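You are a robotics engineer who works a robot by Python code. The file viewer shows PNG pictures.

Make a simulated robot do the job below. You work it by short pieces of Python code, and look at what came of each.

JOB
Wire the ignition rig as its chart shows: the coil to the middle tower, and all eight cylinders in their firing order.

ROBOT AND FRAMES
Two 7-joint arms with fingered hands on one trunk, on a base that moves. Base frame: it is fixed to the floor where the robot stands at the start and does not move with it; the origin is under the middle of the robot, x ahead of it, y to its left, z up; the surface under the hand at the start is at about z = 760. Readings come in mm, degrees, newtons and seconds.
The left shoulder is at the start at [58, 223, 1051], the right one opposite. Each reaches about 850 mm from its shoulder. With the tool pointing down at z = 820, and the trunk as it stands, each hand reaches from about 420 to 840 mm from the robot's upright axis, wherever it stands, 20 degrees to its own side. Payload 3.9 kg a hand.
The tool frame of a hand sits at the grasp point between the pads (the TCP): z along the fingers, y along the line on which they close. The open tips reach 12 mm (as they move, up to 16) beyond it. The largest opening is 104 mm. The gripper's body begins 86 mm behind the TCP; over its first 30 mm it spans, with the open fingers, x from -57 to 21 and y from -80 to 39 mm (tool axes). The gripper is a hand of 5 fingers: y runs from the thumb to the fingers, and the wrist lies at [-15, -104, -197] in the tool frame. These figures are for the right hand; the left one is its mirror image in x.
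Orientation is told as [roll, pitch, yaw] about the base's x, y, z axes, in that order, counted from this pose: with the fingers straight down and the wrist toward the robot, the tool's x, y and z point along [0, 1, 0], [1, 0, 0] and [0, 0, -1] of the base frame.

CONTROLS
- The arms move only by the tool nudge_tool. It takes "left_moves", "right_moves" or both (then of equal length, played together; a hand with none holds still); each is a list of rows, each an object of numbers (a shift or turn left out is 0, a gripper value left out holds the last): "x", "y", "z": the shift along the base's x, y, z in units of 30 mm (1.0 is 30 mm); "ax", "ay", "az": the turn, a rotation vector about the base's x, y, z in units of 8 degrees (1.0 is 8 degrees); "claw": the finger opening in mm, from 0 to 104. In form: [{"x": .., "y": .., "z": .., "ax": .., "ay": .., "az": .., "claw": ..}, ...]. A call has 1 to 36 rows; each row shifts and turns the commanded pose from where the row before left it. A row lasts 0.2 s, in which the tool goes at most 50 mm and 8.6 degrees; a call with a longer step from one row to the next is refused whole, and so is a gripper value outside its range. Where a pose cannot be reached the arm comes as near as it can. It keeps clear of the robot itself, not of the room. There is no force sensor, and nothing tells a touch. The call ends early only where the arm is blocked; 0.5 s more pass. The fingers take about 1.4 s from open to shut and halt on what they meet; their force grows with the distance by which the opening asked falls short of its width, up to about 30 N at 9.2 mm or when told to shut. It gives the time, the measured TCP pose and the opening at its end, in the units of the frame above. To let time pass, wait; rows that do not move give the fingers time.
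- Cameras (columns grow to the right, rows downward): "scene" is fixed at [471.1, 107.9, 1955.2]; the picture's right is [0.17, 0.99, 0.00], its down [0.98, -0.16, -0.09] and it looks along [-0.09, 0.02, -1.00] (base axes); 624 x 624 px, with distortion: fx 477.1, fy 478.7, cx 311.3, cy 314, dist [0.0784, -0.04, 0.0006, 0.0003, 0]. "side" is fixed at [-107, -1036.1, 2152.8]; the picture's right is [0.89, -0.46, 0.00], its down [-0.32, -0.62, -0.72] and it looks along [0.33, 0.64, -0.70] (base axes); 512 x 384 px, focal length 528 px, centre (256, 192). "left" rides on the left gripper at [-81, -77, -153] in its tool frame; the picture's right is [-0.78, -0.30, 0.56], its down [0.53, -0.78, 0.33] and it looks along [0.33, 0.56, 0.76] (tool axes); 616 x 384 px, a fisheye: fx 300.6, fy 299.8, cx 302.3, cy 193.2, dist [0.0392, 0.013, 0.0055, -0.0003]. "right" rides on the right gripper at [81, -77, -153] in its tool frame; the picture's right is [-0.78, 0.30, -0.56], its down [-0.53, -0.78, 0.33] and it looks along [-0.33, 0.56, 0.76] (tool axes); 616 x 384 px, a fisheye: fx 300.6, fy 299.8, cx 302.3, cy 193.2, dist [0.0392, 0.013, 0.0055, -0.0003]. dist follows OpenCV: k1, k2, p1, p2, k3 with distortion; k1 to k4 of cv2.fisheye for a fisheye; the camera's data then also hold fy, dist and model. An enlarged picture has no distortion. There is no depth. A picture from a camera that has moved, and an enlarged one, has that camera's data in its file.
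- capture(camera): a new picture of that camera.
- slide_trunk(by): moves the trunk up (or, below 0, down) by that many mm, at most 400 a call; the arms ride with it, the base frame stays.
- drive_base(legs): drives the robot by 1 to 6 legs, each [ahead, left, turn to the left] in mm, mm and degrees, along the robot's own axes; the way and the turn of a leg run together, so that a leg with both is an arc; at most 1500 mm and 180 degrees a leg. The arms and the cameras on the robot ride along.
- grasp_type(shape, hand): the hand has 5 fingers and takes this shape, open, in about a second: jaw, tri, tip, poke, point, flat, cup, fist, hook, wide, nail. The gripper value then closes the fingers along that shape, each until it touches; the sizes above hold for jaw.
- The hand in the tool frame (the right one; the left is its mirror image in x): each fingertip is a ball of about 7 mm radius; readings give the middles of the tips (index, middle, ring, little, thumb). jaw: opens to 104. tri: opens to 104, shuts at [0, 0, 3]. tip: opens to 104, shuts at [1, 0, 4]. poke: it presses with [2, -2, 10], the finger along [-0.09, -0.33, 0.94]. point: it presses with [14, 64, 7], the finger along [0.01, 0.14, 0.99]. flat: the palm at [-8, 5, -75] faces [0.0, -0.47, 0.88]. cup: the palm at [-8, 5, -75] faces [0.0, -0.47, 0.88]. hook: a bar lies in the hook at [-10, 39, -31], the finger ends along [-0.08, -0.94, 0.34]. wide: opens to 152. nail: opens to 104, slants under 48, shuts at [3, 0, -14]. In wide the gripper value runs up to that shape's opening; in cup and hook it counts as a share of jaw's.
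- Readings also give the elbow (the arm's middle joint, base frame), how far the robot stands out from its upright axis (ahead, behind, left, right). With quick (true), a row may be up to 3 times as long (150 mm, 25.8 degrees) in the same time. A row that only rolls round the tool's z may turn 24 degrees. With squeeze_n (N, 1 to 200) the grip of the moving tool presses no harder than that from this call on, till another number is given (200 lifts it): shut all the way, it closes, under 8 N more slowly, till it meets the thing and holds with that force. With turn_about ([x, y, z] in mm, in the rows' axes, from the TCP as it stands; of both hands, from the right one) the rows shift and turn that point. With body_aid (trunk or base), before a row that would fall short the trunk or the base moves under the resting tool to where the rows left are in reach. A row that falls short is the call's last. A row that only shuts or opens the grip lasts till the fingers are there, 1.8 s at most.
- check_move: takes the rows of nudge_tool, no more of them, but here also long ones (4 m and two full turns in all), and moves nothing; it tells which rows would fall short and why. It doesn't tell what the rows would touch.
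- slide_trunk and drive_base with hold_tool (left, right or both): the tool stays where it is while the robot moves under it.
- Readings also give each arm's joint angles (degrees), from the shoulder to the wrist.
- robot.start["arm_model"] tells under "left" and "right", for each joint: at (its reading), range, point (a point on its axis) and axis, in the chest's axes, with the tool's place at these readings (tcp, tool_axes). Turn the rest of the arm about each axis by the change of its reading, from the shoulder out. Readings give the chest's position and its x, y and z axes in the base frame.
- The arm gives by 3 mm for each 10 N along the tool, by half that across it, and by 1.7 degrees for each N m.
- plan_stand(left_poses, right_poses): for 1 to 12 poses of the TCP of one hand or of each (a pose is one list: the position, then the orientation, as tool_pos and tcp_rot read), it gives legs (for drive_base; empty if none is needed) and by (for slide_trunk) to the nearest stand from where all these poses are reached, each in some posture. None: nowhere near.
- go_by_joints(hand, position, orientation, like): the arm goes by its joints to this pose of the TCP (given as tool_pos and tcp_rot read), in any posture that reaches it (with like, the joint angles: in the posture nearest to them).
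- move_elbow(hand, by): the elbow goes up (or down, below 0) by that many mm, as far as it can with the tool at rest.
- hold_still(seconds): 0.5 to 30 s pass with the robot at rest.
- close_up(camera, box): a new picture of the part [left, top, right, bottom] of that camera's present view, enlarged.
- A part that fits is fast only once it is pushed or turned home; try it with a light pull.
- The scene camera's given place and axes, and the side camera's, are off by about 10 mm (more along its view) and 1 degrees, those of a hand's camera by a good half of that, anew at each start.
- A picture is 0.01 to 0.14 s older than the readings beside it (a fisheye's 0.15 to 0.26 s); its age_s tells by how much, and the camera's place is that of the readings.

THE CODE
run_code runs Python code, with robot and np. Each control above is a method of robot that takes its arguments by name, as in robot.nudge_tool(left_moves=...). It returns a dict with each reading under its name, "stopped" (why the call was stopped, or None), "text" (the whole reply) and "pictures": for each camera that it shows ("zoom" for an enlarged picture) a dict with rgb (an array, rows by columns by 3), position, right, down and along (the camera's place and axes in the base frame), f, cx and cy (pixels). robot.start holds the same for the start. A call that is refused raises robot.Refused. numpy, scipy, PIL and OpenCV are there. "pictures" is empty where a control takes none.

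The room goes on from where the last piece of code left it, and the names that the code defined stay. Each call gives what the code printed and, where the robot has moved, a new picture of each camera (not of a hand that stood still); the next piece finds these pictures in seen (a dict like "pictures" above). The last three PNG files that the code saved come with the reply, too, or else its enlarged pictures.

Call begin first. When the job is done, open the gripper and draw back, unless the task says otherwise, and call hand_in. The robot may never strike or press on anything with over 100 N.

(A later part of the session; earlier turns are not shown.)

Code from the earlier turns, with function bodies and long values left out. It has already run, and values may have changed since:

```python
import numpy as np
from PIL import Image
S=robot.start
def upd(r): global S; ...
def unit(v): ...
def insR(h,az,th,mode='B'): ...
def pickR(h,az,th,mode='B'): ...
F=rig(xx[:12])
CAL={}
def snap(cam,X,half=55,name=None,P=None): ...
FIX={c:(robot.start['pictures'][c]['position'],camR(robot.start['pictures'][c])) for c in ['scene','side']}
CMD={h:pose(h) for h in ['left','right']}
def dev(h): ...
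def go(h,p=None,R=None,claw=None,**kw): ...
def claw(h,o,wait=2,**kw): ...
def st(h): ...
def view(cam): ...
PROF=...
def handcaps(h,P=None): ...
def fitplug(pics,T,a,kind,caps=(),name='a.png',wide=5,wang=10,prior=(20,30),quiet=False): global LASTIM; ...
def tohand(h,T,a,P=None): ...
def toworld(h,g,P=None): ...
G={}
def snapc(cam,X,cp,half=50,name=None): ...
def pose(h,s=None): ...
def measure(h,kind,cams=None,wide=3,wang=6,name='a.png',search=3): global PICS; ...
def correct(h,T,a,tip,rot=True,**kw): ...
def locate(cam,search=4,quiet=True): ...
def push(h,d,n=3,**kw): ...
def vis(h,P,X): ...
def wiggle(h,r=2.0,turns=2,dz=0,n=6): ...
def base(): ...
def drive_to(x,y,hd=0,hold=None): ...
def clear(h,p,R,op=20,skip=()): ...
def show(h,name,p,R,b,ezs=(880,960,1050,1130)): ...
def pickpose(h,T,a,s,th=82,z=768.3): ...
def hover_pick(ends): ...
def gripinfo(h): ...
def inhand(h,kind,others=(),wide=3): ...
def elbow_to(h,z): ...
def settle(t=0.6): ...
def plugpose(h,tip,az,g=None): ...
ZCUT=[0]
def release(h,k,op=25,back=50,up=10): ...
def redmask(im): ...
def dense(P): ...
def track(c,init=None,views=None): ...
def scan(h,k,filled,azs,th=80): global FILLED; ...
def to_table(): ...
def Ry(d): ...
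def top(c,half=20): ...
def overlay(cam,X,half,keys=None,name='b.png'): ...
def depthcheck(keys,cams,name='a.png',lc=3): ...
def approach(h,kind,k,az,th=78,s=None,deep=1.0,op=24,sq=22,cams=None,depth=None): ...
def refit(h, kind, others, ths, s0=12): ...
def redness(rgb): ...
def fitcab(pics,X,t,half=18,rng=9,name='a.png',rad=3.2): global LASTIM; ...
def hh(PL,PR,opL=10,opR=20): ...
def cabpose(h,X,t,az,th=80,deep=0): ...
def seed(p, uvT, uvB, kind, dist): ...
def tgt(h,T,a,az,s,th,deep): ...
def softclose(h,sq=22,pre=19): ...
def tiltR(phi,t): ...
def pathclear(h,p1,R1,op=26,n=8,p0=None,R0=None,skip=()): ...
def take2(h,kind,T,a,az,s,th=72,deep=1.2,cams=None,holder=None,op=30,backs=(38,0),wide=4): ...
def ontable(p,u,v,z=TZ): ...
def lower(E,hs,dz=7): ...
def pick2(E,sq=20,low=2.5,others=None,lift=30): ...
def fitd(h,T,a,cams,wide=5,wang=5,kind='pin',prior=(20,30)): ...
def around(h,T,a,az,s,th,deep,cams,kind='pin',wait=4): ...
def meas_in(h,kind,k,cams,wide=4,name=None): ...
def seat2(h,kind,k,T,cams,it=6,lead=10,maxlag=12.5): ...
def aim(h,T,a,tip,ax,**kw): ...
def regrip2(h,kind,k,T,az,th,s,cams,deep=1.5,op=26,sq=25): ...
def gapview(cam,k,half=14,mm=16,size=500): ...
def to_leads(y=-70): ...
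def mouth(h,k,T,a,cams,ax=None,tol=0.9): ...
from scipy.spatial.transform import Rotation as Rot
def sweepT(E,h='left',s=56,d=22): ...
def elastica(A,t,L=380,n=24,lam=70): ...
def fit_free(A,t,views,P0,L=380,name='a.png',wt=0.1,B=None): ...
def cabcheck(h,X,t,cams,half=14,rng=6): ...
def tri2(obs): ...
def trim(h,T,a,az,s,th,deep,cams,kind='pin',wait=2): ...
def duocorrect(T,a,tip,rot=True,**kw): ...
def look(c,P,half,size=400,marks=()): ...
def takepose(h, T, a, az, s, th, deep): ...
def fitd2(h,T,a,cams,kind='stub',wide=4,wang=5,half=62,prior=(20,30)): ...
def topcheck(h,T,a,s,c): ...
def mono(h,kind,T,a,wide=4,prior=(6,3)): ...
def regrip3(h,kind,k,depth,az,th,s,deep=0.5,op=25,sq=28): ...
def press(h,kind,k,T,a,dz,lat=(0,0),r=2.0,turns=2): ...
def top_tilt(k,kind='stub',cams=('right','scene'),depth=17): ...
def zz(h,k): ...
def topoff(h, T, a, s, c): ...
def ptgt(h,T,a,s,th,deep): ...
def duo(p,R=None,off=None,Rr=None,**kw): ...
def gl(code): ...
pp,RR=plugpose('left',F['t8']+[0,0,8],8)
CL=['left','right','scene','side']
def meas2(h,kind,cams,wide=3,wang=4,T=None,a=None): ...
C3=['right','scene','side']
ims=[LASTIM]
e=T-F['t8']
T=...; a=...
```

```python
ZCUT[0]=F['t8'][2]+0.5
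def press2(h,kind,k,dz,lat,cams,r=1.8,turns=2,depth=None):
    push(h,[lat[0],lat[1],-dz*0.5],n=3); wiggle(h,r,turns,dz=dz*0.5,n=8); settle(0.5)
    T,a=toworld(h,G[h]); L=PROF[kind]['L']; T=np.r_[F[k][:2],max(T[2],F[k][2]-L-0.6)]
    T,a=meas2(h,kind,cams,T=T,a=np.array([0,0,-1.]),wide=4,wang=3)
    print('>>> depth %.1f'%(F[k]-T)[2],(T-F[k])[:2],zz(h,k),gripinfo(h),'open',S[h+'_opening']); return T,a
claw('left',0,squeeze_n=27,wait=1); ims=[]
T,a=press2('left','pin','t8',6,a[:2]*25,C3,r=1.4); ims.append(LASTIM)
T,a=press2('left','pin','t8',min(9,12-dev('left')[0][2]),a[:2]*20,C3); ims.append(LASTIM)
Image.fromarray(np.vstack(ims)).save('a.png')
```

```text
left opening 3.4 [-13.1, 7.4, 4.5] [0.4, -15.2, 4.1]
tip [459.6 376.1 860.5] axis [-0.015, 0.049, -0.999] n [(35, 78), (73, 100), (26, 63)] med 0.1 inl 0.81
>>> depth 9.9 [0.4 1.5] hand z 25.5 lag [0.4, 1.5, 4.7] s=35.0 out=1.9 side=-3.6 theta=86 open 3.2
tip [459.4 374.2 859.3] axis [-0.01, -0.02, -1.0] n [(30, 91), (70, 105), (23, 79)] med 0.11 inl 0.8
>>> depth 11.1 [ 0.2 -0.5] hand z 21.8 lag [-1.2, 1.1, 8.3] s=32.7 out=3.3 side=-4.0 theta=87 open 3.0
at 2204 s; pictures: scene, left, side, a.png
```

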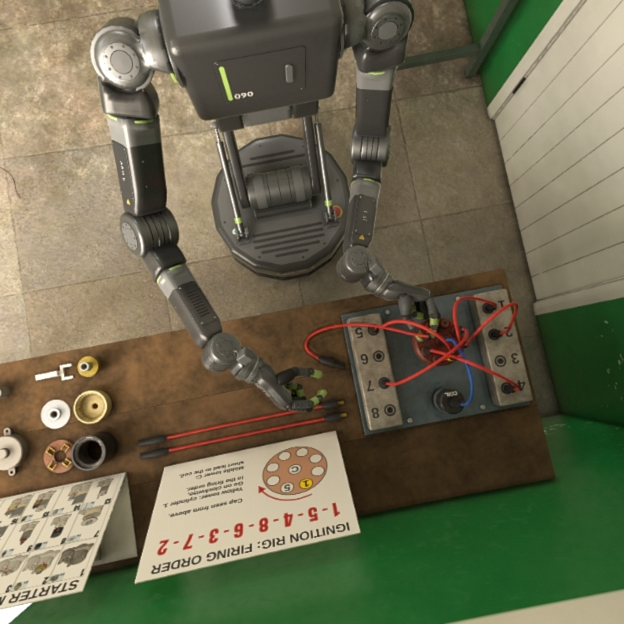

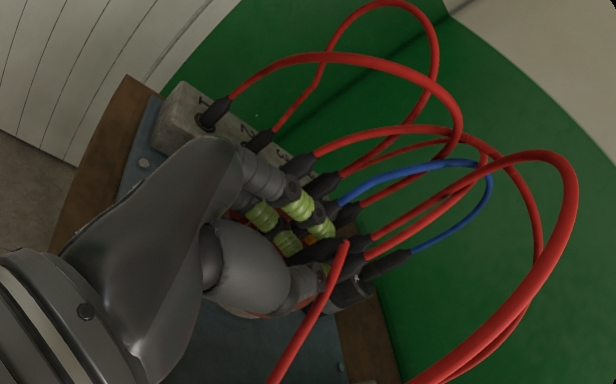

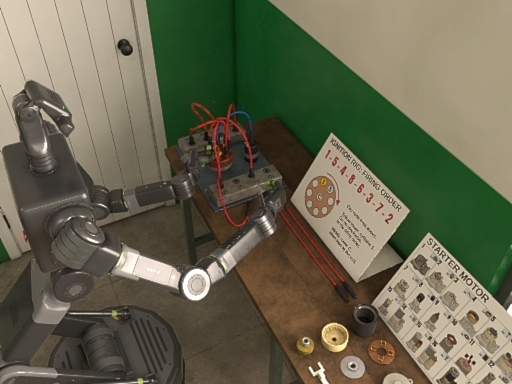

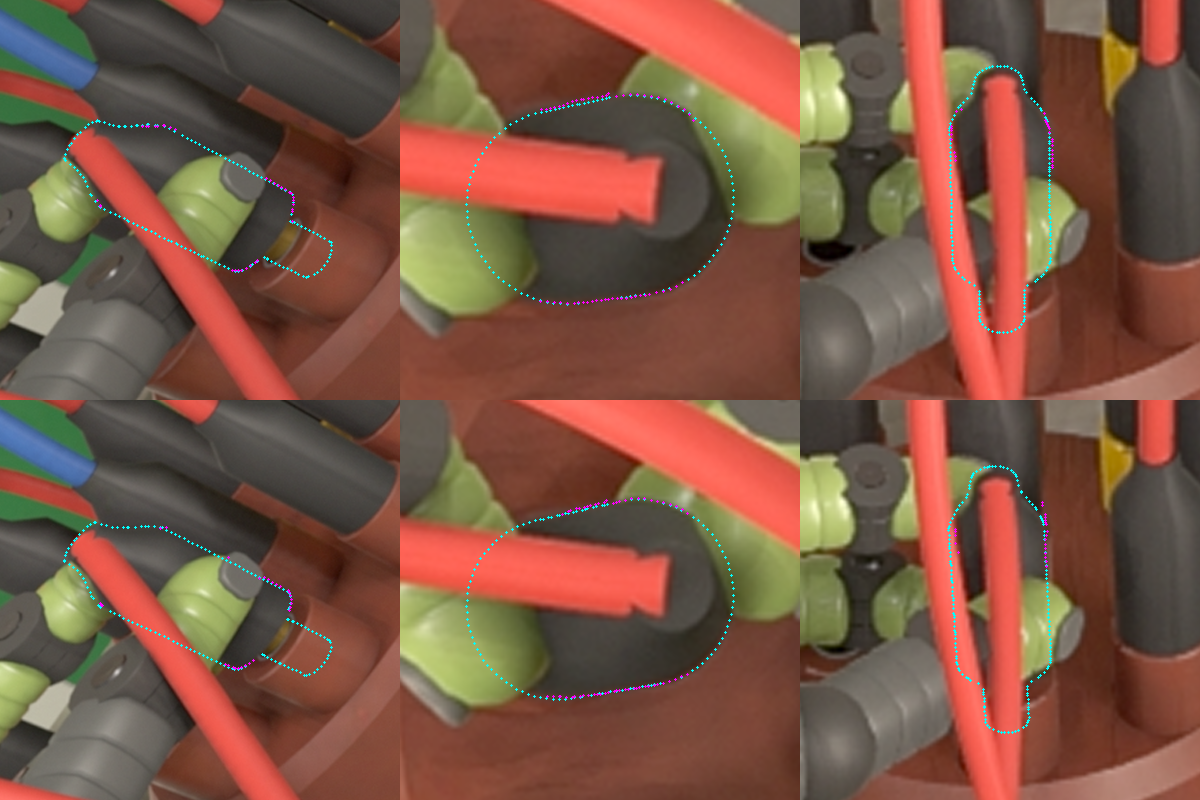

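```python
T,a=regrip3('left','pin','t8',11,8,78,34.5,deep=0.8,op=24,sq=26); im=np.array(Image.open('a.png')); st('left')
ims=[]
for i in range(3):
    lag=dev('left')[0][2]
    T,a=press2('left','pin','t8',float(np.clip(12+(2 if (F['t8']-T)[2]<14 else -1)-lag,0,13)),(0.8 if i==0 else 0,0),C3,r=2.2); ims.append(LASTIM)
    if (F['t8']-T)[2]>15 and i>0: break
Image.fromarray(np.vstack(ims[-2:])).save('b.png')
```

```text
left opening 25.0 [-9.6, 18.5, 3.7] [-0.8, -19.6, 3.2]
  open: s=33.4 out=-1.2 side=-1.7 theta=75 plug [-0.3 -0.6 -9.4] [0.05, 0.08, -1.0] need [-0.3 -1.8  0.7] dev [-1.7 -1.5 -0.3]
  open: s=34.0 out=-1.5 side=-0.8 theta=75 plug [ 1.3 -1.7 -8.4] [0.05, 0.08, -1.0] need [-0.6 -0.9  0.2] dev [ 0.6 -1.9  0.6]
  open: s=34.6 out=-1.2 side=-0.5 theta=75 plug [ 1.  -0.5 -8. ] [0.05, 0.08, -1.0] need [-0.4 -0.6 -0.4] dev [ 0.6 -0.4  1.5]
left opening 10.6 [-9.1, 14.4, 4.1] [0.4, -12.3, 3.2]
left opening 8.8 [-9.0, 12.6, 3.4] [0.3, -11.6, 2.9]
  shut: s=33.7 out=-0.3 side=-0.1 theta=75 plug [ 1.  -0.6 -8.5] [0.04, 0.09, -1.0] dev (array([-0.1, -1. , -0. ]), array([ 0.1,  0.2, -0.2]))
left cmd [455.5 372.8 896.3] [-78.   0.  98.] dev [-0.1 -1.  -0. ] [ 0.1  0.2 -0.2] open 8.1 tips [-9.0, 12.6, 3.4] [0.3, -11.6, 2.9] q [18, 0, -19, 92, -67, -69, 152] elb [-6, 339, 859]
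tip [459.2 375.2 858.8] axis [-0.037, 0.025, -0.999] n [(42, 76), (76, 98), (22, 70)] med 0.12 inl 0.79
>>> depth 11.6 [0.  0.6] hand z 23.2 lag [-0.8, -0.4, 10.3] s=34.1 out=1.7 side=2.3 theta=81 open 8.2
tip [458.8 365.1 856.7] axis [-0.029, -0.215, -0.976] n [(31, 87), (85, 112), (22, 84)] med 0.12 inl 0.83
>>> depth 13.7 [-0.4 -9.6] hand z 18.5 lag [-2.2, -0.1, 9.3] s=32.2 out=1.9 side=-0.5 theta=82 open 8.3
tip [459.3 369.9 855.5] axis [-0.006, -0.117, -0.993] n [(31, 77), (92, 106), (12, 77)] med 0.06 inl 0.87
>>> depth 14.9 [ 0.1 -4.8] hand z 16.4 lag [-1.2, -0.1, 11.9] s=30.7 out=0.9 side=1.1 theta=81 open 8.6
at 2228 s; pictures: scene, left, side, a.png, b.png
```

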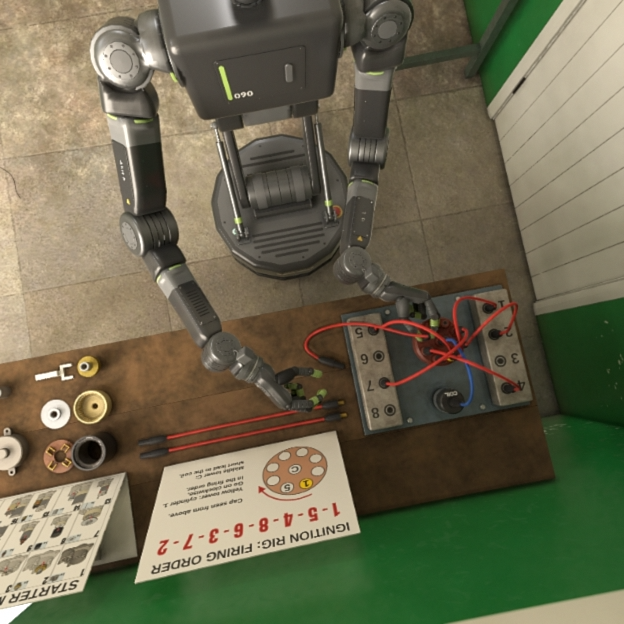

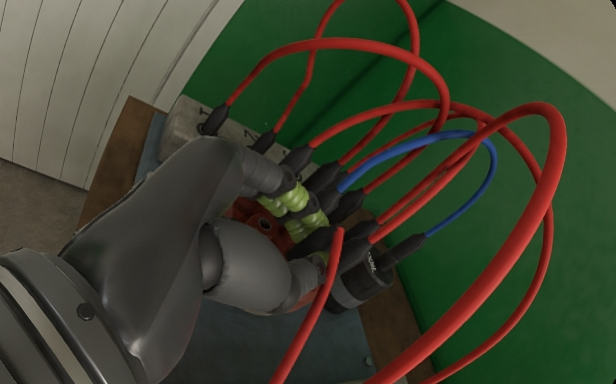

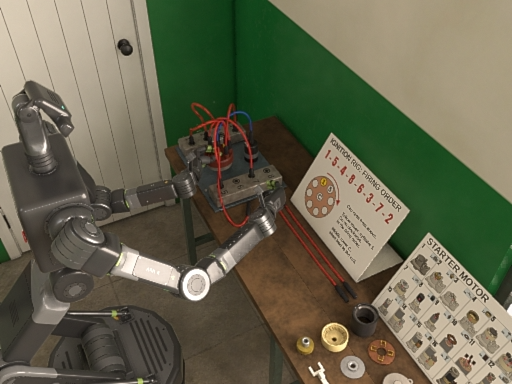

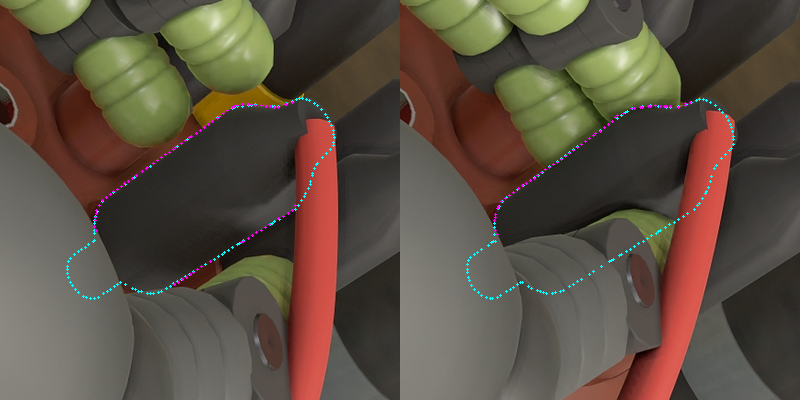

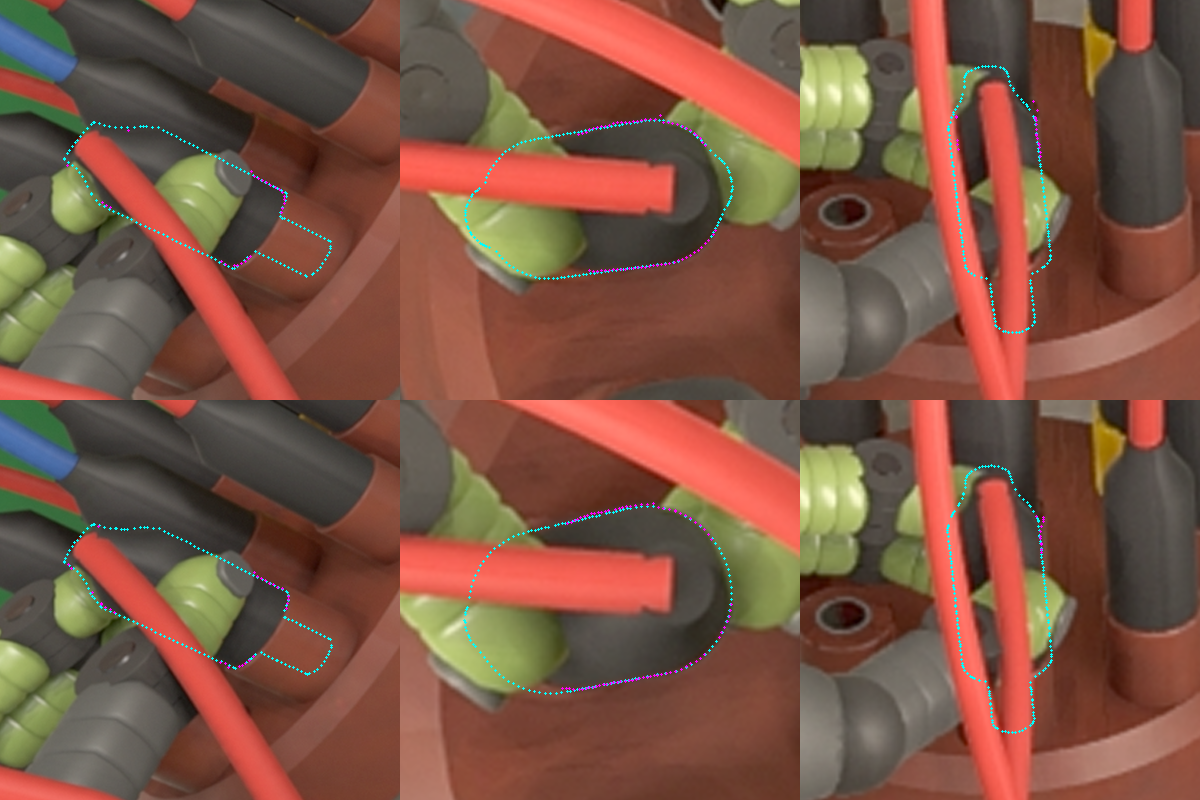

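```python
push('left',[0,0,dev('left')[0][2]-1],n=3); settle(0.5)
release('left','t8',op=25,back=70,up=18); ZCUT[0]=0; st('left')
Image.fromarray(np.hstack([gapview('right',k) for k in ('t8','t4')])).save('a.png')
z2=snap('scene',[450,250,800],90); Image.fromarray(np.asarray(z2['rgb'])).save('b.png')
```

```text
left opening 27.9 [-8.9, 20.4, 4.1] [0.5, -23.9, 2.7]
left cmd [387.  363.1 903.8] [-78.   0.  98.] dev [-0.1 -1.1  2.3] [-0.  -0.  -0.2] open 24.2 tips [-9.1, 19.0, 4.0] [0.0, -19.8, 3.0] q [10, 7, -28, 106, -66, -80, 151] elb [-46, 370, 854]
t8 elev 24 dist 412
t4 elev 23 dist 416
at 2233 s; pictures: scene, left, side, a.png, b.png
```

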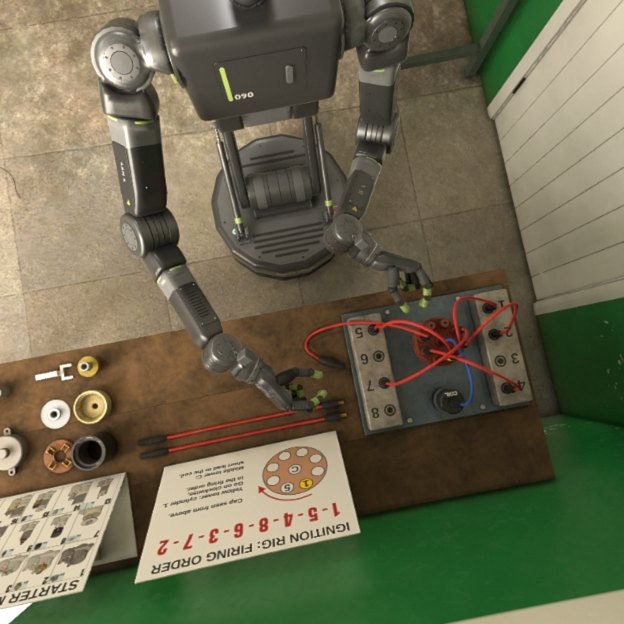

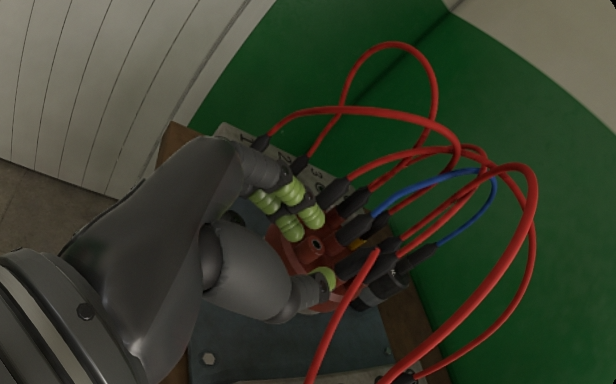

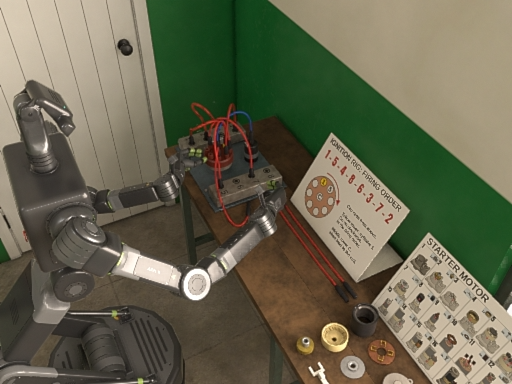

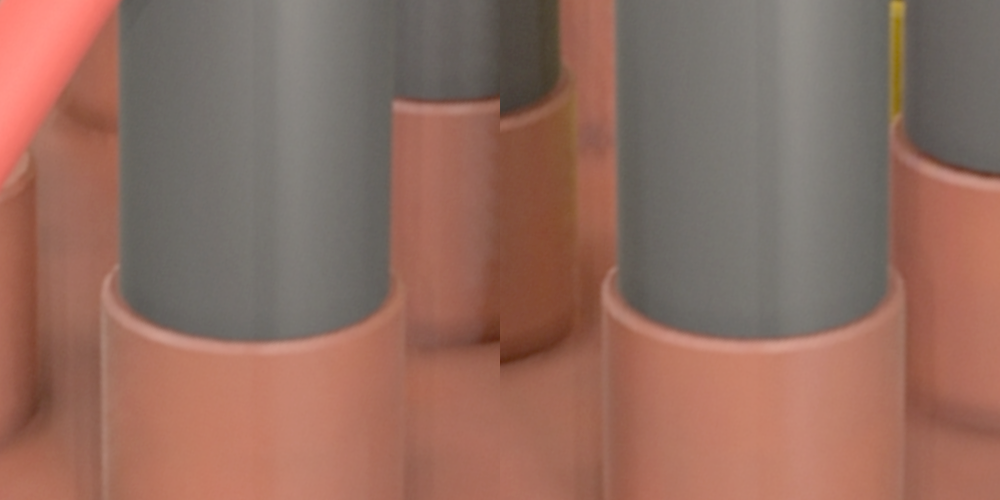

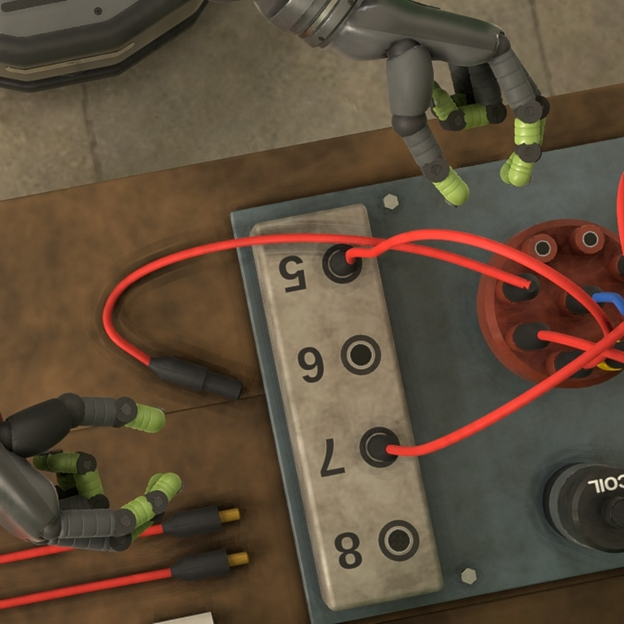

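```python
Ra=CMD['left'][1]; Rb=insR('left',-90,30); rv=Rot.from_matrix(Rb@Ra.T).as_rotvec()
go('left',[335,360,960],step=15,tol=12)
for f,p_,ez in ((0.35,[335,360,1040],960),(0.7,[345,360,1120],1060),(1.0,[350,360,1180],1130)):
    R=Rot.from_rotvec(rv*f).as_matrix()@Ra; print(pathclear('left',p_,R,24)); go('left',p_,R,step=20,dstep=5,tol=12); elbow_to('left',ez)
st('left')
go('right',[400,40,960],pickR('right',-90,86),step=20,dstep=5,tol=12); elbow_to('right',1080)
zs=z2; T=ontable(zs,241,389); B=ontable(zs,151,361); a=unit(T-B); print(T,B,np.degrees(np.arctan2(a[1],a[0])))
p,R=pickpose('right',T,a,42,86); print(clear('right',p,R,26))
for b in [(-20,200,0),(-20,280,0),(-20,200,15)]: show('right','pick',p,R,b,(1000,1060,1120))
```

```text
('cab1', 69.0)
left elbow [-4.7, 574.5, 965.1] [ 26.  46. -34. 142. -12. -92. 125.]
('cab1', 78.4)
('cab5', 110.5)
left cmd [ 350.  360. 1180.] [-30.   0.   0.] dev [-1.  -1.7 -0.1] [-0.3  0.2 -0.1] open 24.2 tips [-9.1, 19.0, 4.0] [0.0, -19.8, 3.0] q [73, 52, -28, 105, 81, -92, 52] elb [88, 601, 1118]
[491.2 191.8 769. ] [459.6 132.5 769. ] 61.915891937408816
[('table', -0.6), ('headR', 26.6), ('w5', 74.0), ('cab5', 79.8)]
right pick [58, 1, -43, 40, 68, -106, -124] e0 m9 el[286, -11, 1000] | [72, 7, -90, 40, 113, -90, -124] e0 m25 el[314, -40, 1060] | [86, 2, -133, 40, 156, -78, -135] e0 m8 el[330, -15, 1120]
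right pick [58, 13, -49, 47, 76, -107, -127] e0 m8 el[280, 4, 1000] | [72, 18, -88, 47, 111, -92, -128] e0 m23 el[304, -21, 1060] | [85, 14, -125, 47, 145, -80, -137] e0 m19 el[324, -2, 1120]
right pick [54, 30, -57, 65, 92, -96, -110] e0 m19 el[330, -84, 1000] | [69, 34, -86, 65, 113, -82, -113] e0 m33 el[357, -96, 1060] | [84, 31, -115, 65, 135, -71, -121] e0 m29 el[377, -79, 1120]
at 2246 s; pictures: scene, right, left, side
```

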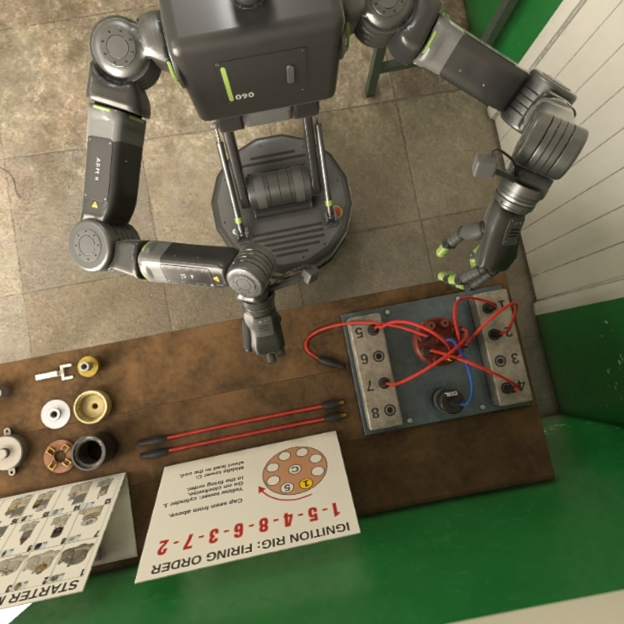

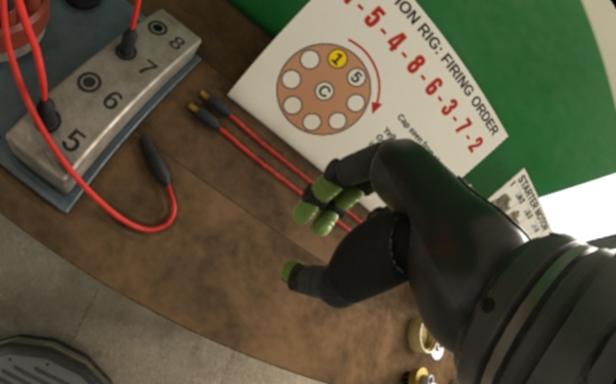

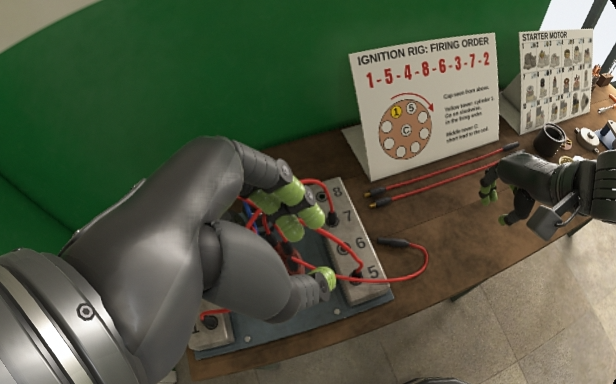

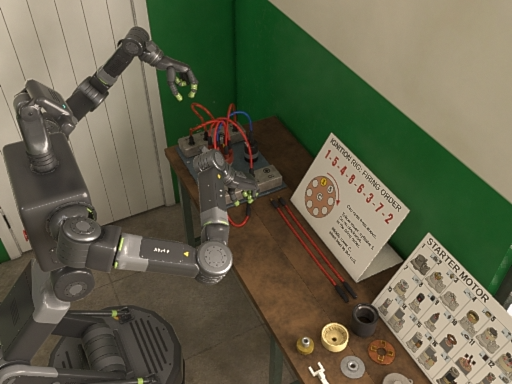

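```python
import inspect
st('left'); st('right'); print(base())
view('scene') if False else None
```

```text
left cmd [ 350.  360. 1180.] [-30.   0.   0.] dev [-0.9 -1.3 -0.4] [-0.3  0.1  0. ] open 24.2 tips [-9.1, 19.0, 4.0] [0.0, -19.8, 3.0] q [73, 53, -28, 105, 81, -92, 52] elb [86, 602, 1119]
right cmd [400.  40. 960.] [-4.  0.  0.] dev [-0.1  2.1  0.4] [-0.1  0.2 -0.1] open 26.2 tips [9.1, 20.2, 3.8] [-0.9, -20.9, 2.8] q [71, 26, -65, 103, 38, -96, 61] elb [177, -229, 1069]
[-135.2  117.6    0.4]
at 2246 s; pictures: none, as the robot has not moved
```

```python
r=robot.close_up(camera='scene',box=[200,200,470,470])
Image.fromarray(r['pictures']['zoom']['rgb']).save('a.png')
```

```text
at 2246 s; pictures: a.png
```

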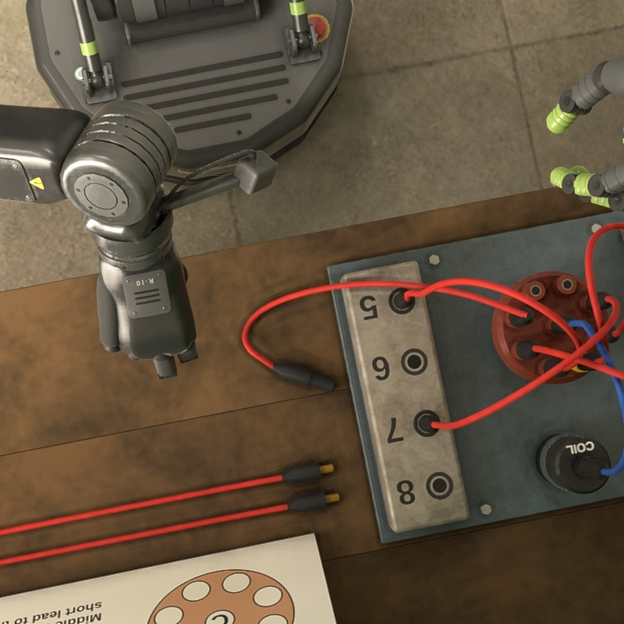

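```python
seq=[((471,155,770),62),((470,130,800),20),((455,80,800),-20),((425,35,800),-60),((391,5,800),-95),((385,8,800),-125)]
for b in [(-20,200,0),(-20,160,0),(-50,200,0),(-20,200,10)]:
    print(b)
    for p,az in seq: show('right',az,p,pickR('right',az,86),b,ezs=(1000,1060))
print(S['chest_pos'] if 'chest_pos' in S else [k for k in S])
r=robot.close_up(camera='side',box=[150,20,370,185])
Image.fromarray(r['pictures']['zoom']['rgb']).save('a.png')
```

```text
(-20, 200, 0)
right 62 [58, 1, -43, 39, 67, -106, -125] e0 m9 el[286, -10, 1000] | [72, 7, -90, 39, 113, -89, -125] e0 m26 el[314, -38, 1060]
right 20 [56, 25, -59, 72, 90, -78, -77] e0 m37 el[258, -141, 1000] | [70, 29, -84, 72, 109, -64, -79] e0 m51 el[281, -160, 1060]
right -20 [48, 42, -59, 97, 72, -57, -30] e0 m47 el[197, -223, 1000] | [64, 46, -83, 97, 81, -44, -25] e0 m39 el[222, -239, 1060]
right -60 [39, 50, -59, 115, 36, -60, 30] e0 m29 el[150, -258, 1000] | [59, 54, -83, 115, 36, -52, 43] e0 m29 el[182, -272, 1060]
right -95 [40, 50, -66, 124, 18, -83, 72] e0 m20 el[151, -258, 1000] | [61, 53, -90, 124, 22, -79, 85] e0 m20 el[189, -267, 1060]
right -125 [50, 41, -76, 120, 20, -106, 102] e0 m9 el[200, -220, 1000] | [67, 42, -96, 120, 30, -100, 115] e0 m15 el[237, -223, 1060]
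(-20, 160, 0)
right 62 [56, -13, -9, 32, 30, -111, -132] e0 m4 el[275, 21, 1001] | [72, 0, -91, 32, 114, -89, -125] e0 m23 el[314, -38, 1060]
right 20 [57, 20, -61, 71, 88, -76, -74] e0 m39 el[269, -155, 1000] | [71, 24, -86, 71, 108, -62, -76] e0 m47 el[293, -173, 1060]
right -20 [51, 37, -64, 96, 69, -56, -23] e0 m48 el[217, -243, 1000] | [67, 41, -86, 96, 76, -43, -18] e0 m38 el[243, -256, 1060]
right -60 [46, 45, -67, 115, 32, -63, 37] e0 m29 el[179, -278, 1000] | [64, 48, -89, 115, 33, -55, 50] e0 m29 el[212, -288, 1060]
right -95 [47, 44, -75, 123, 17, -88, 77] e0 m21 el[186, -273, 1000] | [66, 45, -96, 123, 23, -83, 91] e0 m21 el[224, -277, 1060]
right -125 [54, 35, -81, 117, 22, -109, 107] e0 m6 el[229, -228, 1000] | [69, 35, -99, 117, 33, -103, 120] e0 m12 el[264, -228, 1060]
(-50, 200, 0)
right 62 [65, -11, -5, 17, 26, -106, -140] e3 m9 el[271, 45, 1042] | [69, -11, -1, 8, 22, -102, -142] e2 m6 el[279, 46, 1063]
right 20 [57, 19, -54, 62, 86, -82, -82] e0 m33 el[240, -112, 1000] | [70, 24, -82, 62, 110, -67, -84] e0 m47 el[262, -135, 1060]
right -20 [50, 38, -58, 89, 74, -58, -34] e0 m53 el[183, -207, 1000] | [66, 42, -82, 89, 85, -44, -31] e0 m39 el[206, -224, 1060]
right -60 [43, 47, -59, 109, 39, -59, 26] e0 m35 el[137, -248, 1000] | [61, 51, -83, 109, 40, -51, 39] e0 m35 el[166, -262, 1060]
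right -95 [43, 48, -65, 118, 20, -81, 69] e0 m26 el[135, -249, 1000] | [62, 51, -89, 118, 24, -76, 82] e0 m26 el[169, -259, 1060]
right -125 [51, 39, -74, 114, 21, -103, 99] e0 m12 el[179, -211, 1000] | [67, 41, -94, 114, 31, -97, 111] e0 m18 el[213, -217, 1060]
(-20, 200, 10)
right 62 [57, 21, -57, 58, 89, -98, -114] e0 m17 el[318, -67, 1000] | [71, 25, -89, 58, 114, -84, -117] e0 m31 el[344, -81, 1060]
right 20 [49, 39, -54, 84, 91, -74, -72] e0 m41 el[277, -165, 1000] | [65, 44, -79, 84, 106, -61, -74] e0 m54 el[301, -181, 1060]
right -20 [34, 52, -46, 105, 69, -56, -26] e0 m39 el[209, -236, 1000] | [53, 59, -72, 105, 75, -43, -20] e0 m38 el[237, -252, 1060]
right -60 [19, 58, -39, 122, 32, -61, 32] e0 m22 el[160, -265, 1000] | [41, 66, -67, 122, 31, -54, 46] e0 m22 el[195, -280, 1060]
right -95 [21, 58, -48, 131, 14, -85, 73] e0 m13 el[163, -264, 1000] | [46, 64, -78, 131, 18, -81, 88] e0 m13 el[207, -273, 1060]
right -125 [39, 51, -67, 127, 19, -108, 106] e0 m7 el[222, -226, 1000] | [60, 54, -91, 127, 28, -103, 119] e0 m12 el[263, -228, 1060]
['stopped', 'text', 'time', 'left_tool_pos', 'left_tcp_rot', 'left_opening', 'left_shape', 'left_fingertips', 'left_joint angles', 'left_elbow', 'right_tool_pos', 'right_tcp_rot', 'right_opening', 'right_shape', 'right_fingertips', 'right_joint angles', 'right_elbow', 'trunk travel left (down, up)', 'robot x, y, heading', 'stands out', 'chest position', 'chest axes', 'pictures', 'arm_model', "left joints allow a turn about the tool's z of", "right joints allow a turn about the tool's z of", 'left hand out of reach, approached as far as the arm can', 'right hand out of reach, approached as far as the arm can']
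at 2246 s; pictures: a.png
```

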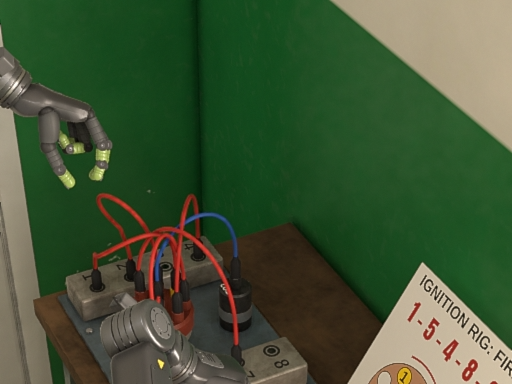

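```python
print(T,a)
go('right',[360,0,960],pickR('right',-60,86),tol=12)
drive_to(-20,200,0)
st('left'); st('right')
for p,az in [((465,100,930),-20),((468,130,900),20),((470,150,870),62)]:
    R_=pickR('right',az,86); print(pathclear('right',p,R_)); go('right',p,R_,tol=12,step=20); st('right')
elbow_to('right',1060)
E=hover_pick({'right':('stub',T,a,42)})
print(clear('right',*ptgt('right',E['right'][1],E['right'][2],42,86,0),op=26))
```

```text
[491.2 191.8 769. ] [0.5 0.9 0. ]
base [-19.3 204.9   0.1]
left cmd [ 464.9  439.3 1180.8] [-30.3   0.1  -0.4] dev [-0. -0. -0.] [-0. -0. -0.] open 24.2 tips [-9.1, 19.0, 4.0] [0.0, -19.8, 3.0] q [73, 52, -28, 105, 81, -92, 52] elb [204, 681, 1121]
right cmd [470.4  81.6 960.6] [-4.3 -0.1 29.9] dev [-0. -0. -0.] [-0. -0. -0.] open 26.2 tips [9.1, 20.2, 3.8] [-0.9, -20.9, 2.8] q [67, 42, -61, 114, 53, -78, 32] elb [241, -226, 1071]
('cab7', 140.8)
right cmd [465. 100. 930.] [-4.  0. 70.] dev [0.2 0.3 1.8] [ 0.3 -0.  -0.1] open 26.2 tips [9.1, 20.2, 3.8] [-0.9, -20.9, 2.8] q [65, 42, -60, 102, 80, -67, -19] elb [237, -222, 1064]
('headR', 103.8)
right cmd [468. 130. 900.] [ -4.   0. 110.] dev [-1.1  1.  -1.1] [ 0.1  0.3 -0.1] open 26.2 tips [9.1, 20.2, 3.8] [-0.9, -20.9, 2.8] q [67, 30, -63, 81, 98, -81, -67] elb [277, -166, 1056]
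('headR', 71.9)
right cmd [470. 150. 870.] [ -4.   0. 152.] dev [-0.1  0.1 -0.9] [0.1 0.3 0. ] open 26.2 tips [9.1, 20.2, 3.8] [-0.9, -20.9, 2.8] q [72, 13, -68, 54, 100, -103, -111] elb [311, -72, 1066]
right plug [494.6 189.9 774.6] [0.48, 0.877, 0.01] -> on table [494.5 194.5 769. ] [0.476, 0.879, 0.0]
right cmd [470.8 154.5 831.9] [ -8.    0.  151.9] dev [ 0.7 -0.8  0.5] [-0.3  0.1  0.2] open 26.2 tips [9.1, 20.2, 3.8] [-0.9, -20.9, 2.8] q [69, 13, -69, 54, 100, -97, -116] elb [303, -73, 1049]
[('table', 0.1), ('headR', 24.1), ('w5', 73.3), ('cab5', 79.1)]
at 2257 s; pictures: scene, right, left, side, a.png
```

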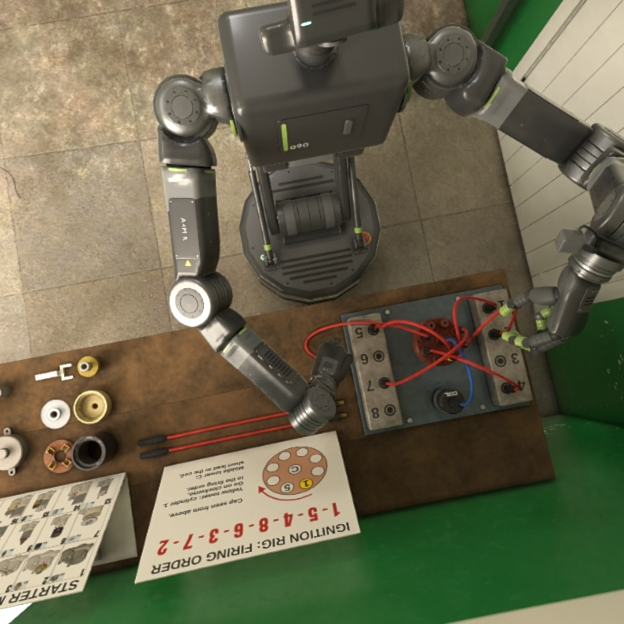

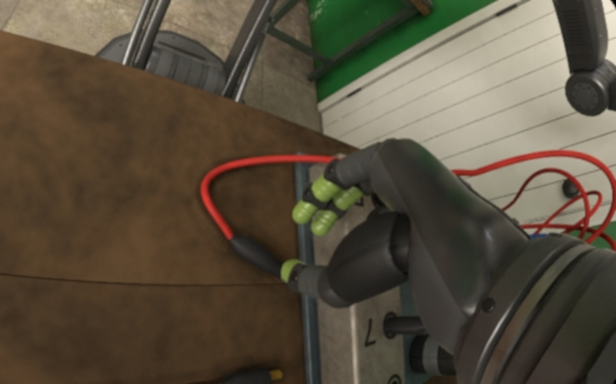

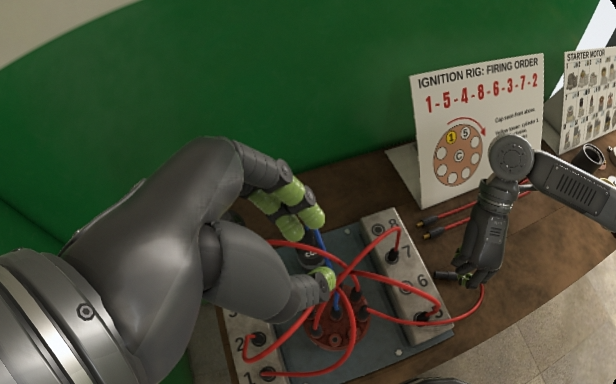

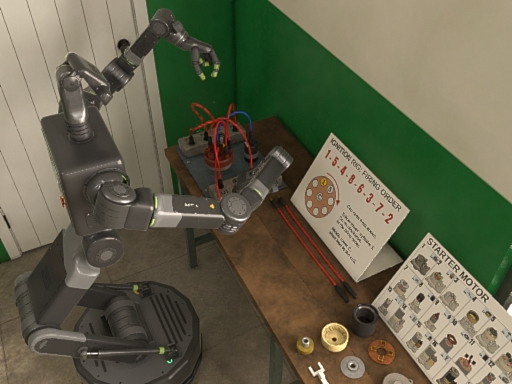

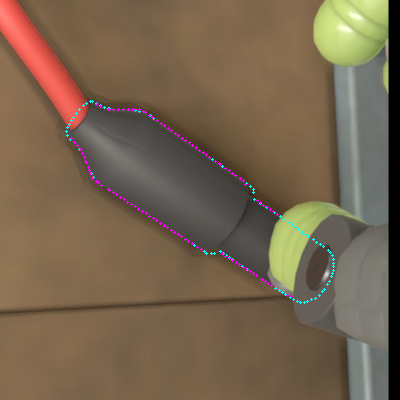

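```python
k_,T,a,s_=E['right']
c=T-a*40
pics=[snap('right',c,55),snap('left',c,30)]
T2,a2=fitplug(pics,T,a,'stub',caps=handcaps('right'),name='a.png',wide=6,wang=6)
print(T2,a2)
```

```text
tip [493.4 192.  769. ] axis [0.475, 0.88, -0.009] n [(118, 121), (116, 137)] med 0.16 inl 0.76
[493.4 192.  769. ] [ 0.5  0.9 -0. ]
at 2257 s; pictures: a.png
```

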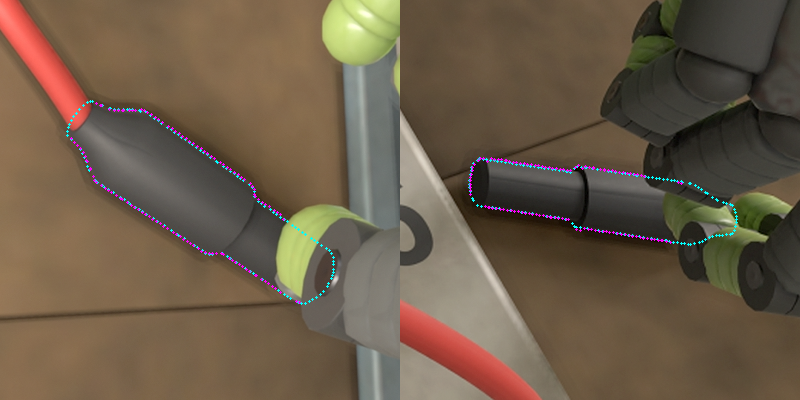

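```python
T=np.array([494.,193.2,769.]); a=unit([0.475,0.88,0])
pick2({'right':('stub',T,a,42,86)},sq=18,lift=25,others={'right':['left']})
```

```text
right cmd [472.4 157.2 769.4] [ -4.    0.  151.6] dev [1.1 0.1 2.8] [-0.1  0.4  0.4] open 25.9 tips [9.3, 18.4, 3.8] [-0.9, -20.9, 2.8] q [67, 5, -72, 37, 96, -96, -124] elb [304, -30, 1038]
    s=41.1 out=-0.4 side=-0.0 theta=86
right cmd [472.4 157.2 794.4] [ -4.    0.  151.6] dev [ 0.8 -1.2 -0.7] [-0.   0.4  0.2] open 9.9 tips [8.9, 12.3, 4.2] [0.9, -13.9, 3.3] q [68, 7, -70, 43, 96, -98, -120] elb [308, -43, 1040]
  in hand right [-41.1  -0.5   6.3] [-0.998, -0.005, 0.066] s=41.1 out=-0.0 side=0.7 theta=86
at 2264 s; pictures: scene, right, side, a.png
```

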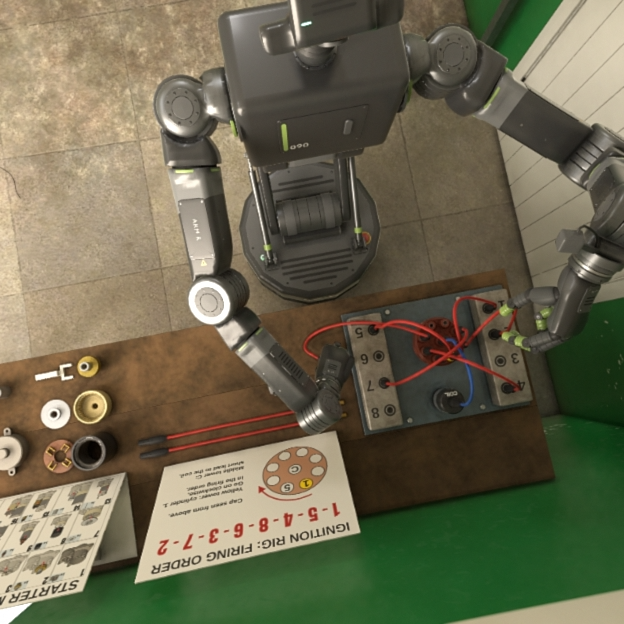

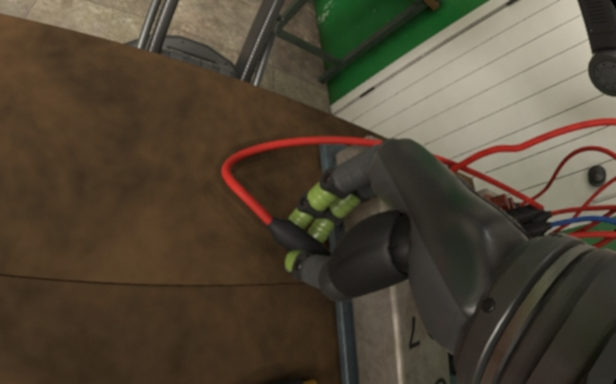

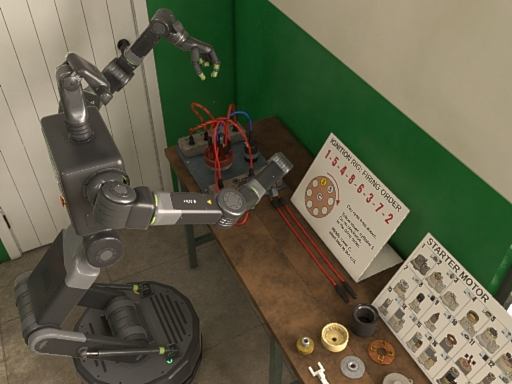

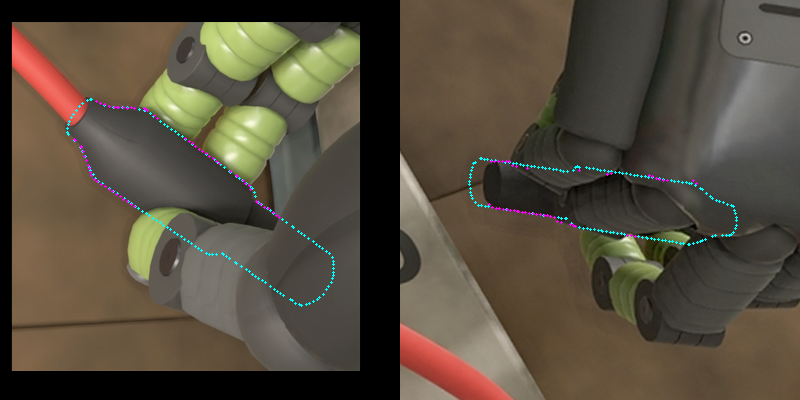

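```python
def about(K,az,th=86,L=81):
    R_=pickR('right',az,th); a_=R_@G['right'][1]; return np.array(K,float)+a_*L,R_
ims=[]
for K,az,th in [((428,86,805),40,86),((420,84,815),10,86),((414,80,825),-20,87),((408,77,835),-45,89)]:
    go('right',*about(K,az,th),tol=12,step=20,dstep=7)
st('right'); inhand('right','stub'); 
z=robot.close_up(camera='scene',box=[240,260,480,440])['pictures']['zoom']['rgb']
Image.fromarray(z).save('a.png')
```

```text
right cmd [464.9  19.5 831. ] [-1. -0. 45.] dev [ 1.  -1.8 -0.5] [ 0.3  0.3 -0.2] open 9.8 tips [8.9, 12.3, 4.2] [0.9, -13.9, 3.3] q [51, 52, -61, 104, 64, -53, 0] elb [174, -266, 1039]
  in hand right [-39.1   0.5   9. ] [-0.985, 0.038, 0.167] s=39.5 out=-1.2 side=0.0 theta=80
at 2270 s; pictures: scene, right, side, a.png
```

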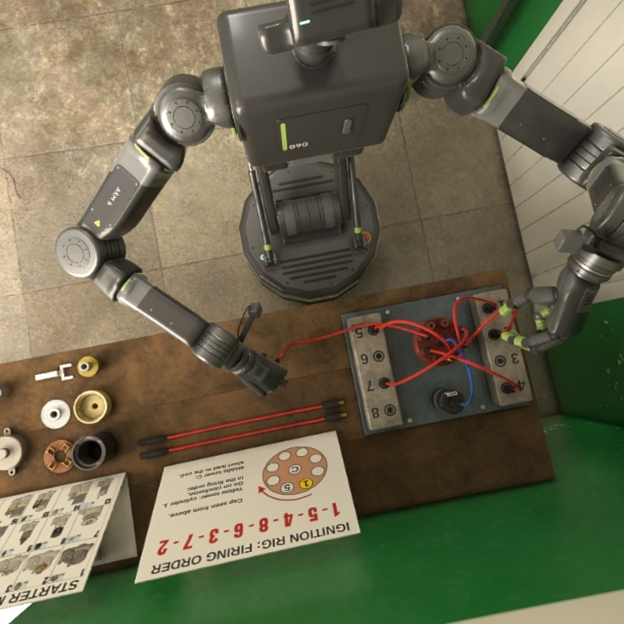

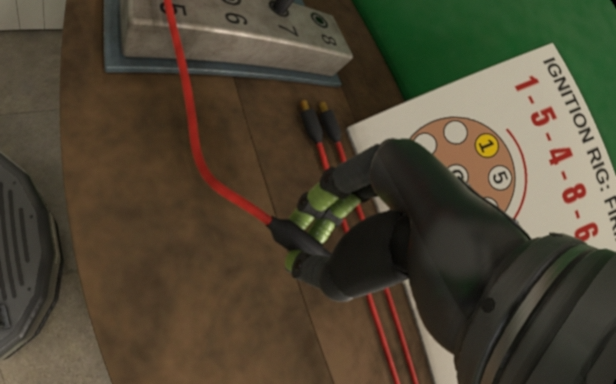

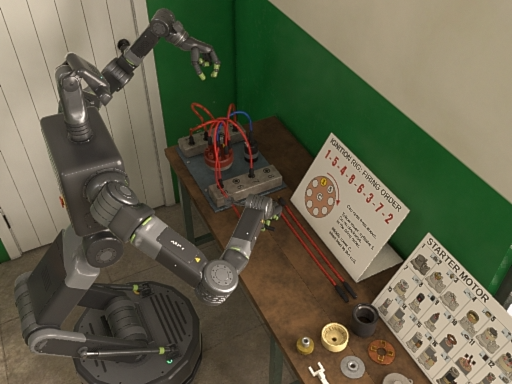

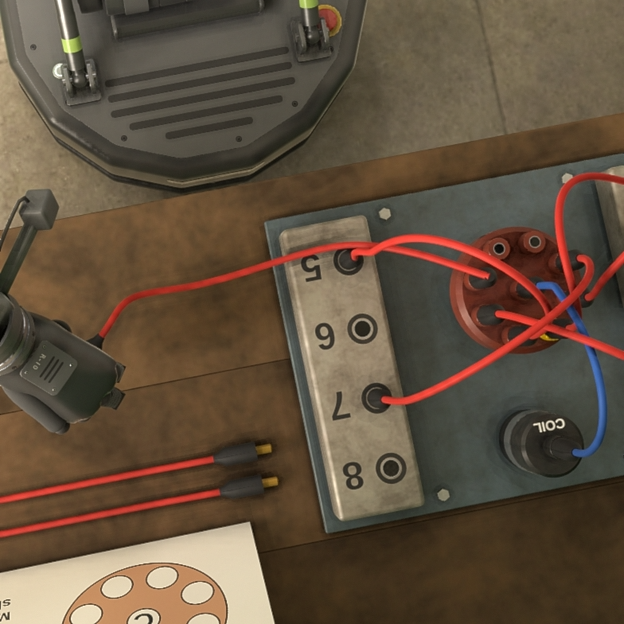

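```python
for K,az,th in [((408,78,838),-70,88),((408,78,840),-97,88)]:
    go('right',*about(K,az,th),tol=12,step=20,dstep=7)
st('right'); inhand('right','stub'); 
z=robot.close_up(camera='scene',box=[240,260,480,440])['pictures']['zoom']['rgb']
Image.fromarray(z).save('a.png')
```

```text
right cmd [401.3  -2.  829.3] [-2.  0. -7.] dev [ 0.2 -2.6 -0.1] [-0.  -0.2 -0. ] open 9.9 tips [10.2, 12.4, 4.1] [0.9, -13.9, 3.3] q [38, 50, -57, 125, 21, -85, 68] elb [143, -260, 1003]
  in hand right [-38.8   1.6   9.2] [-0.982, 0.072, 0.172] s=39.2 out=-1.2 side=-0.2 theta=80
at 2273 s; pictures: scene, right, side, a.png
```

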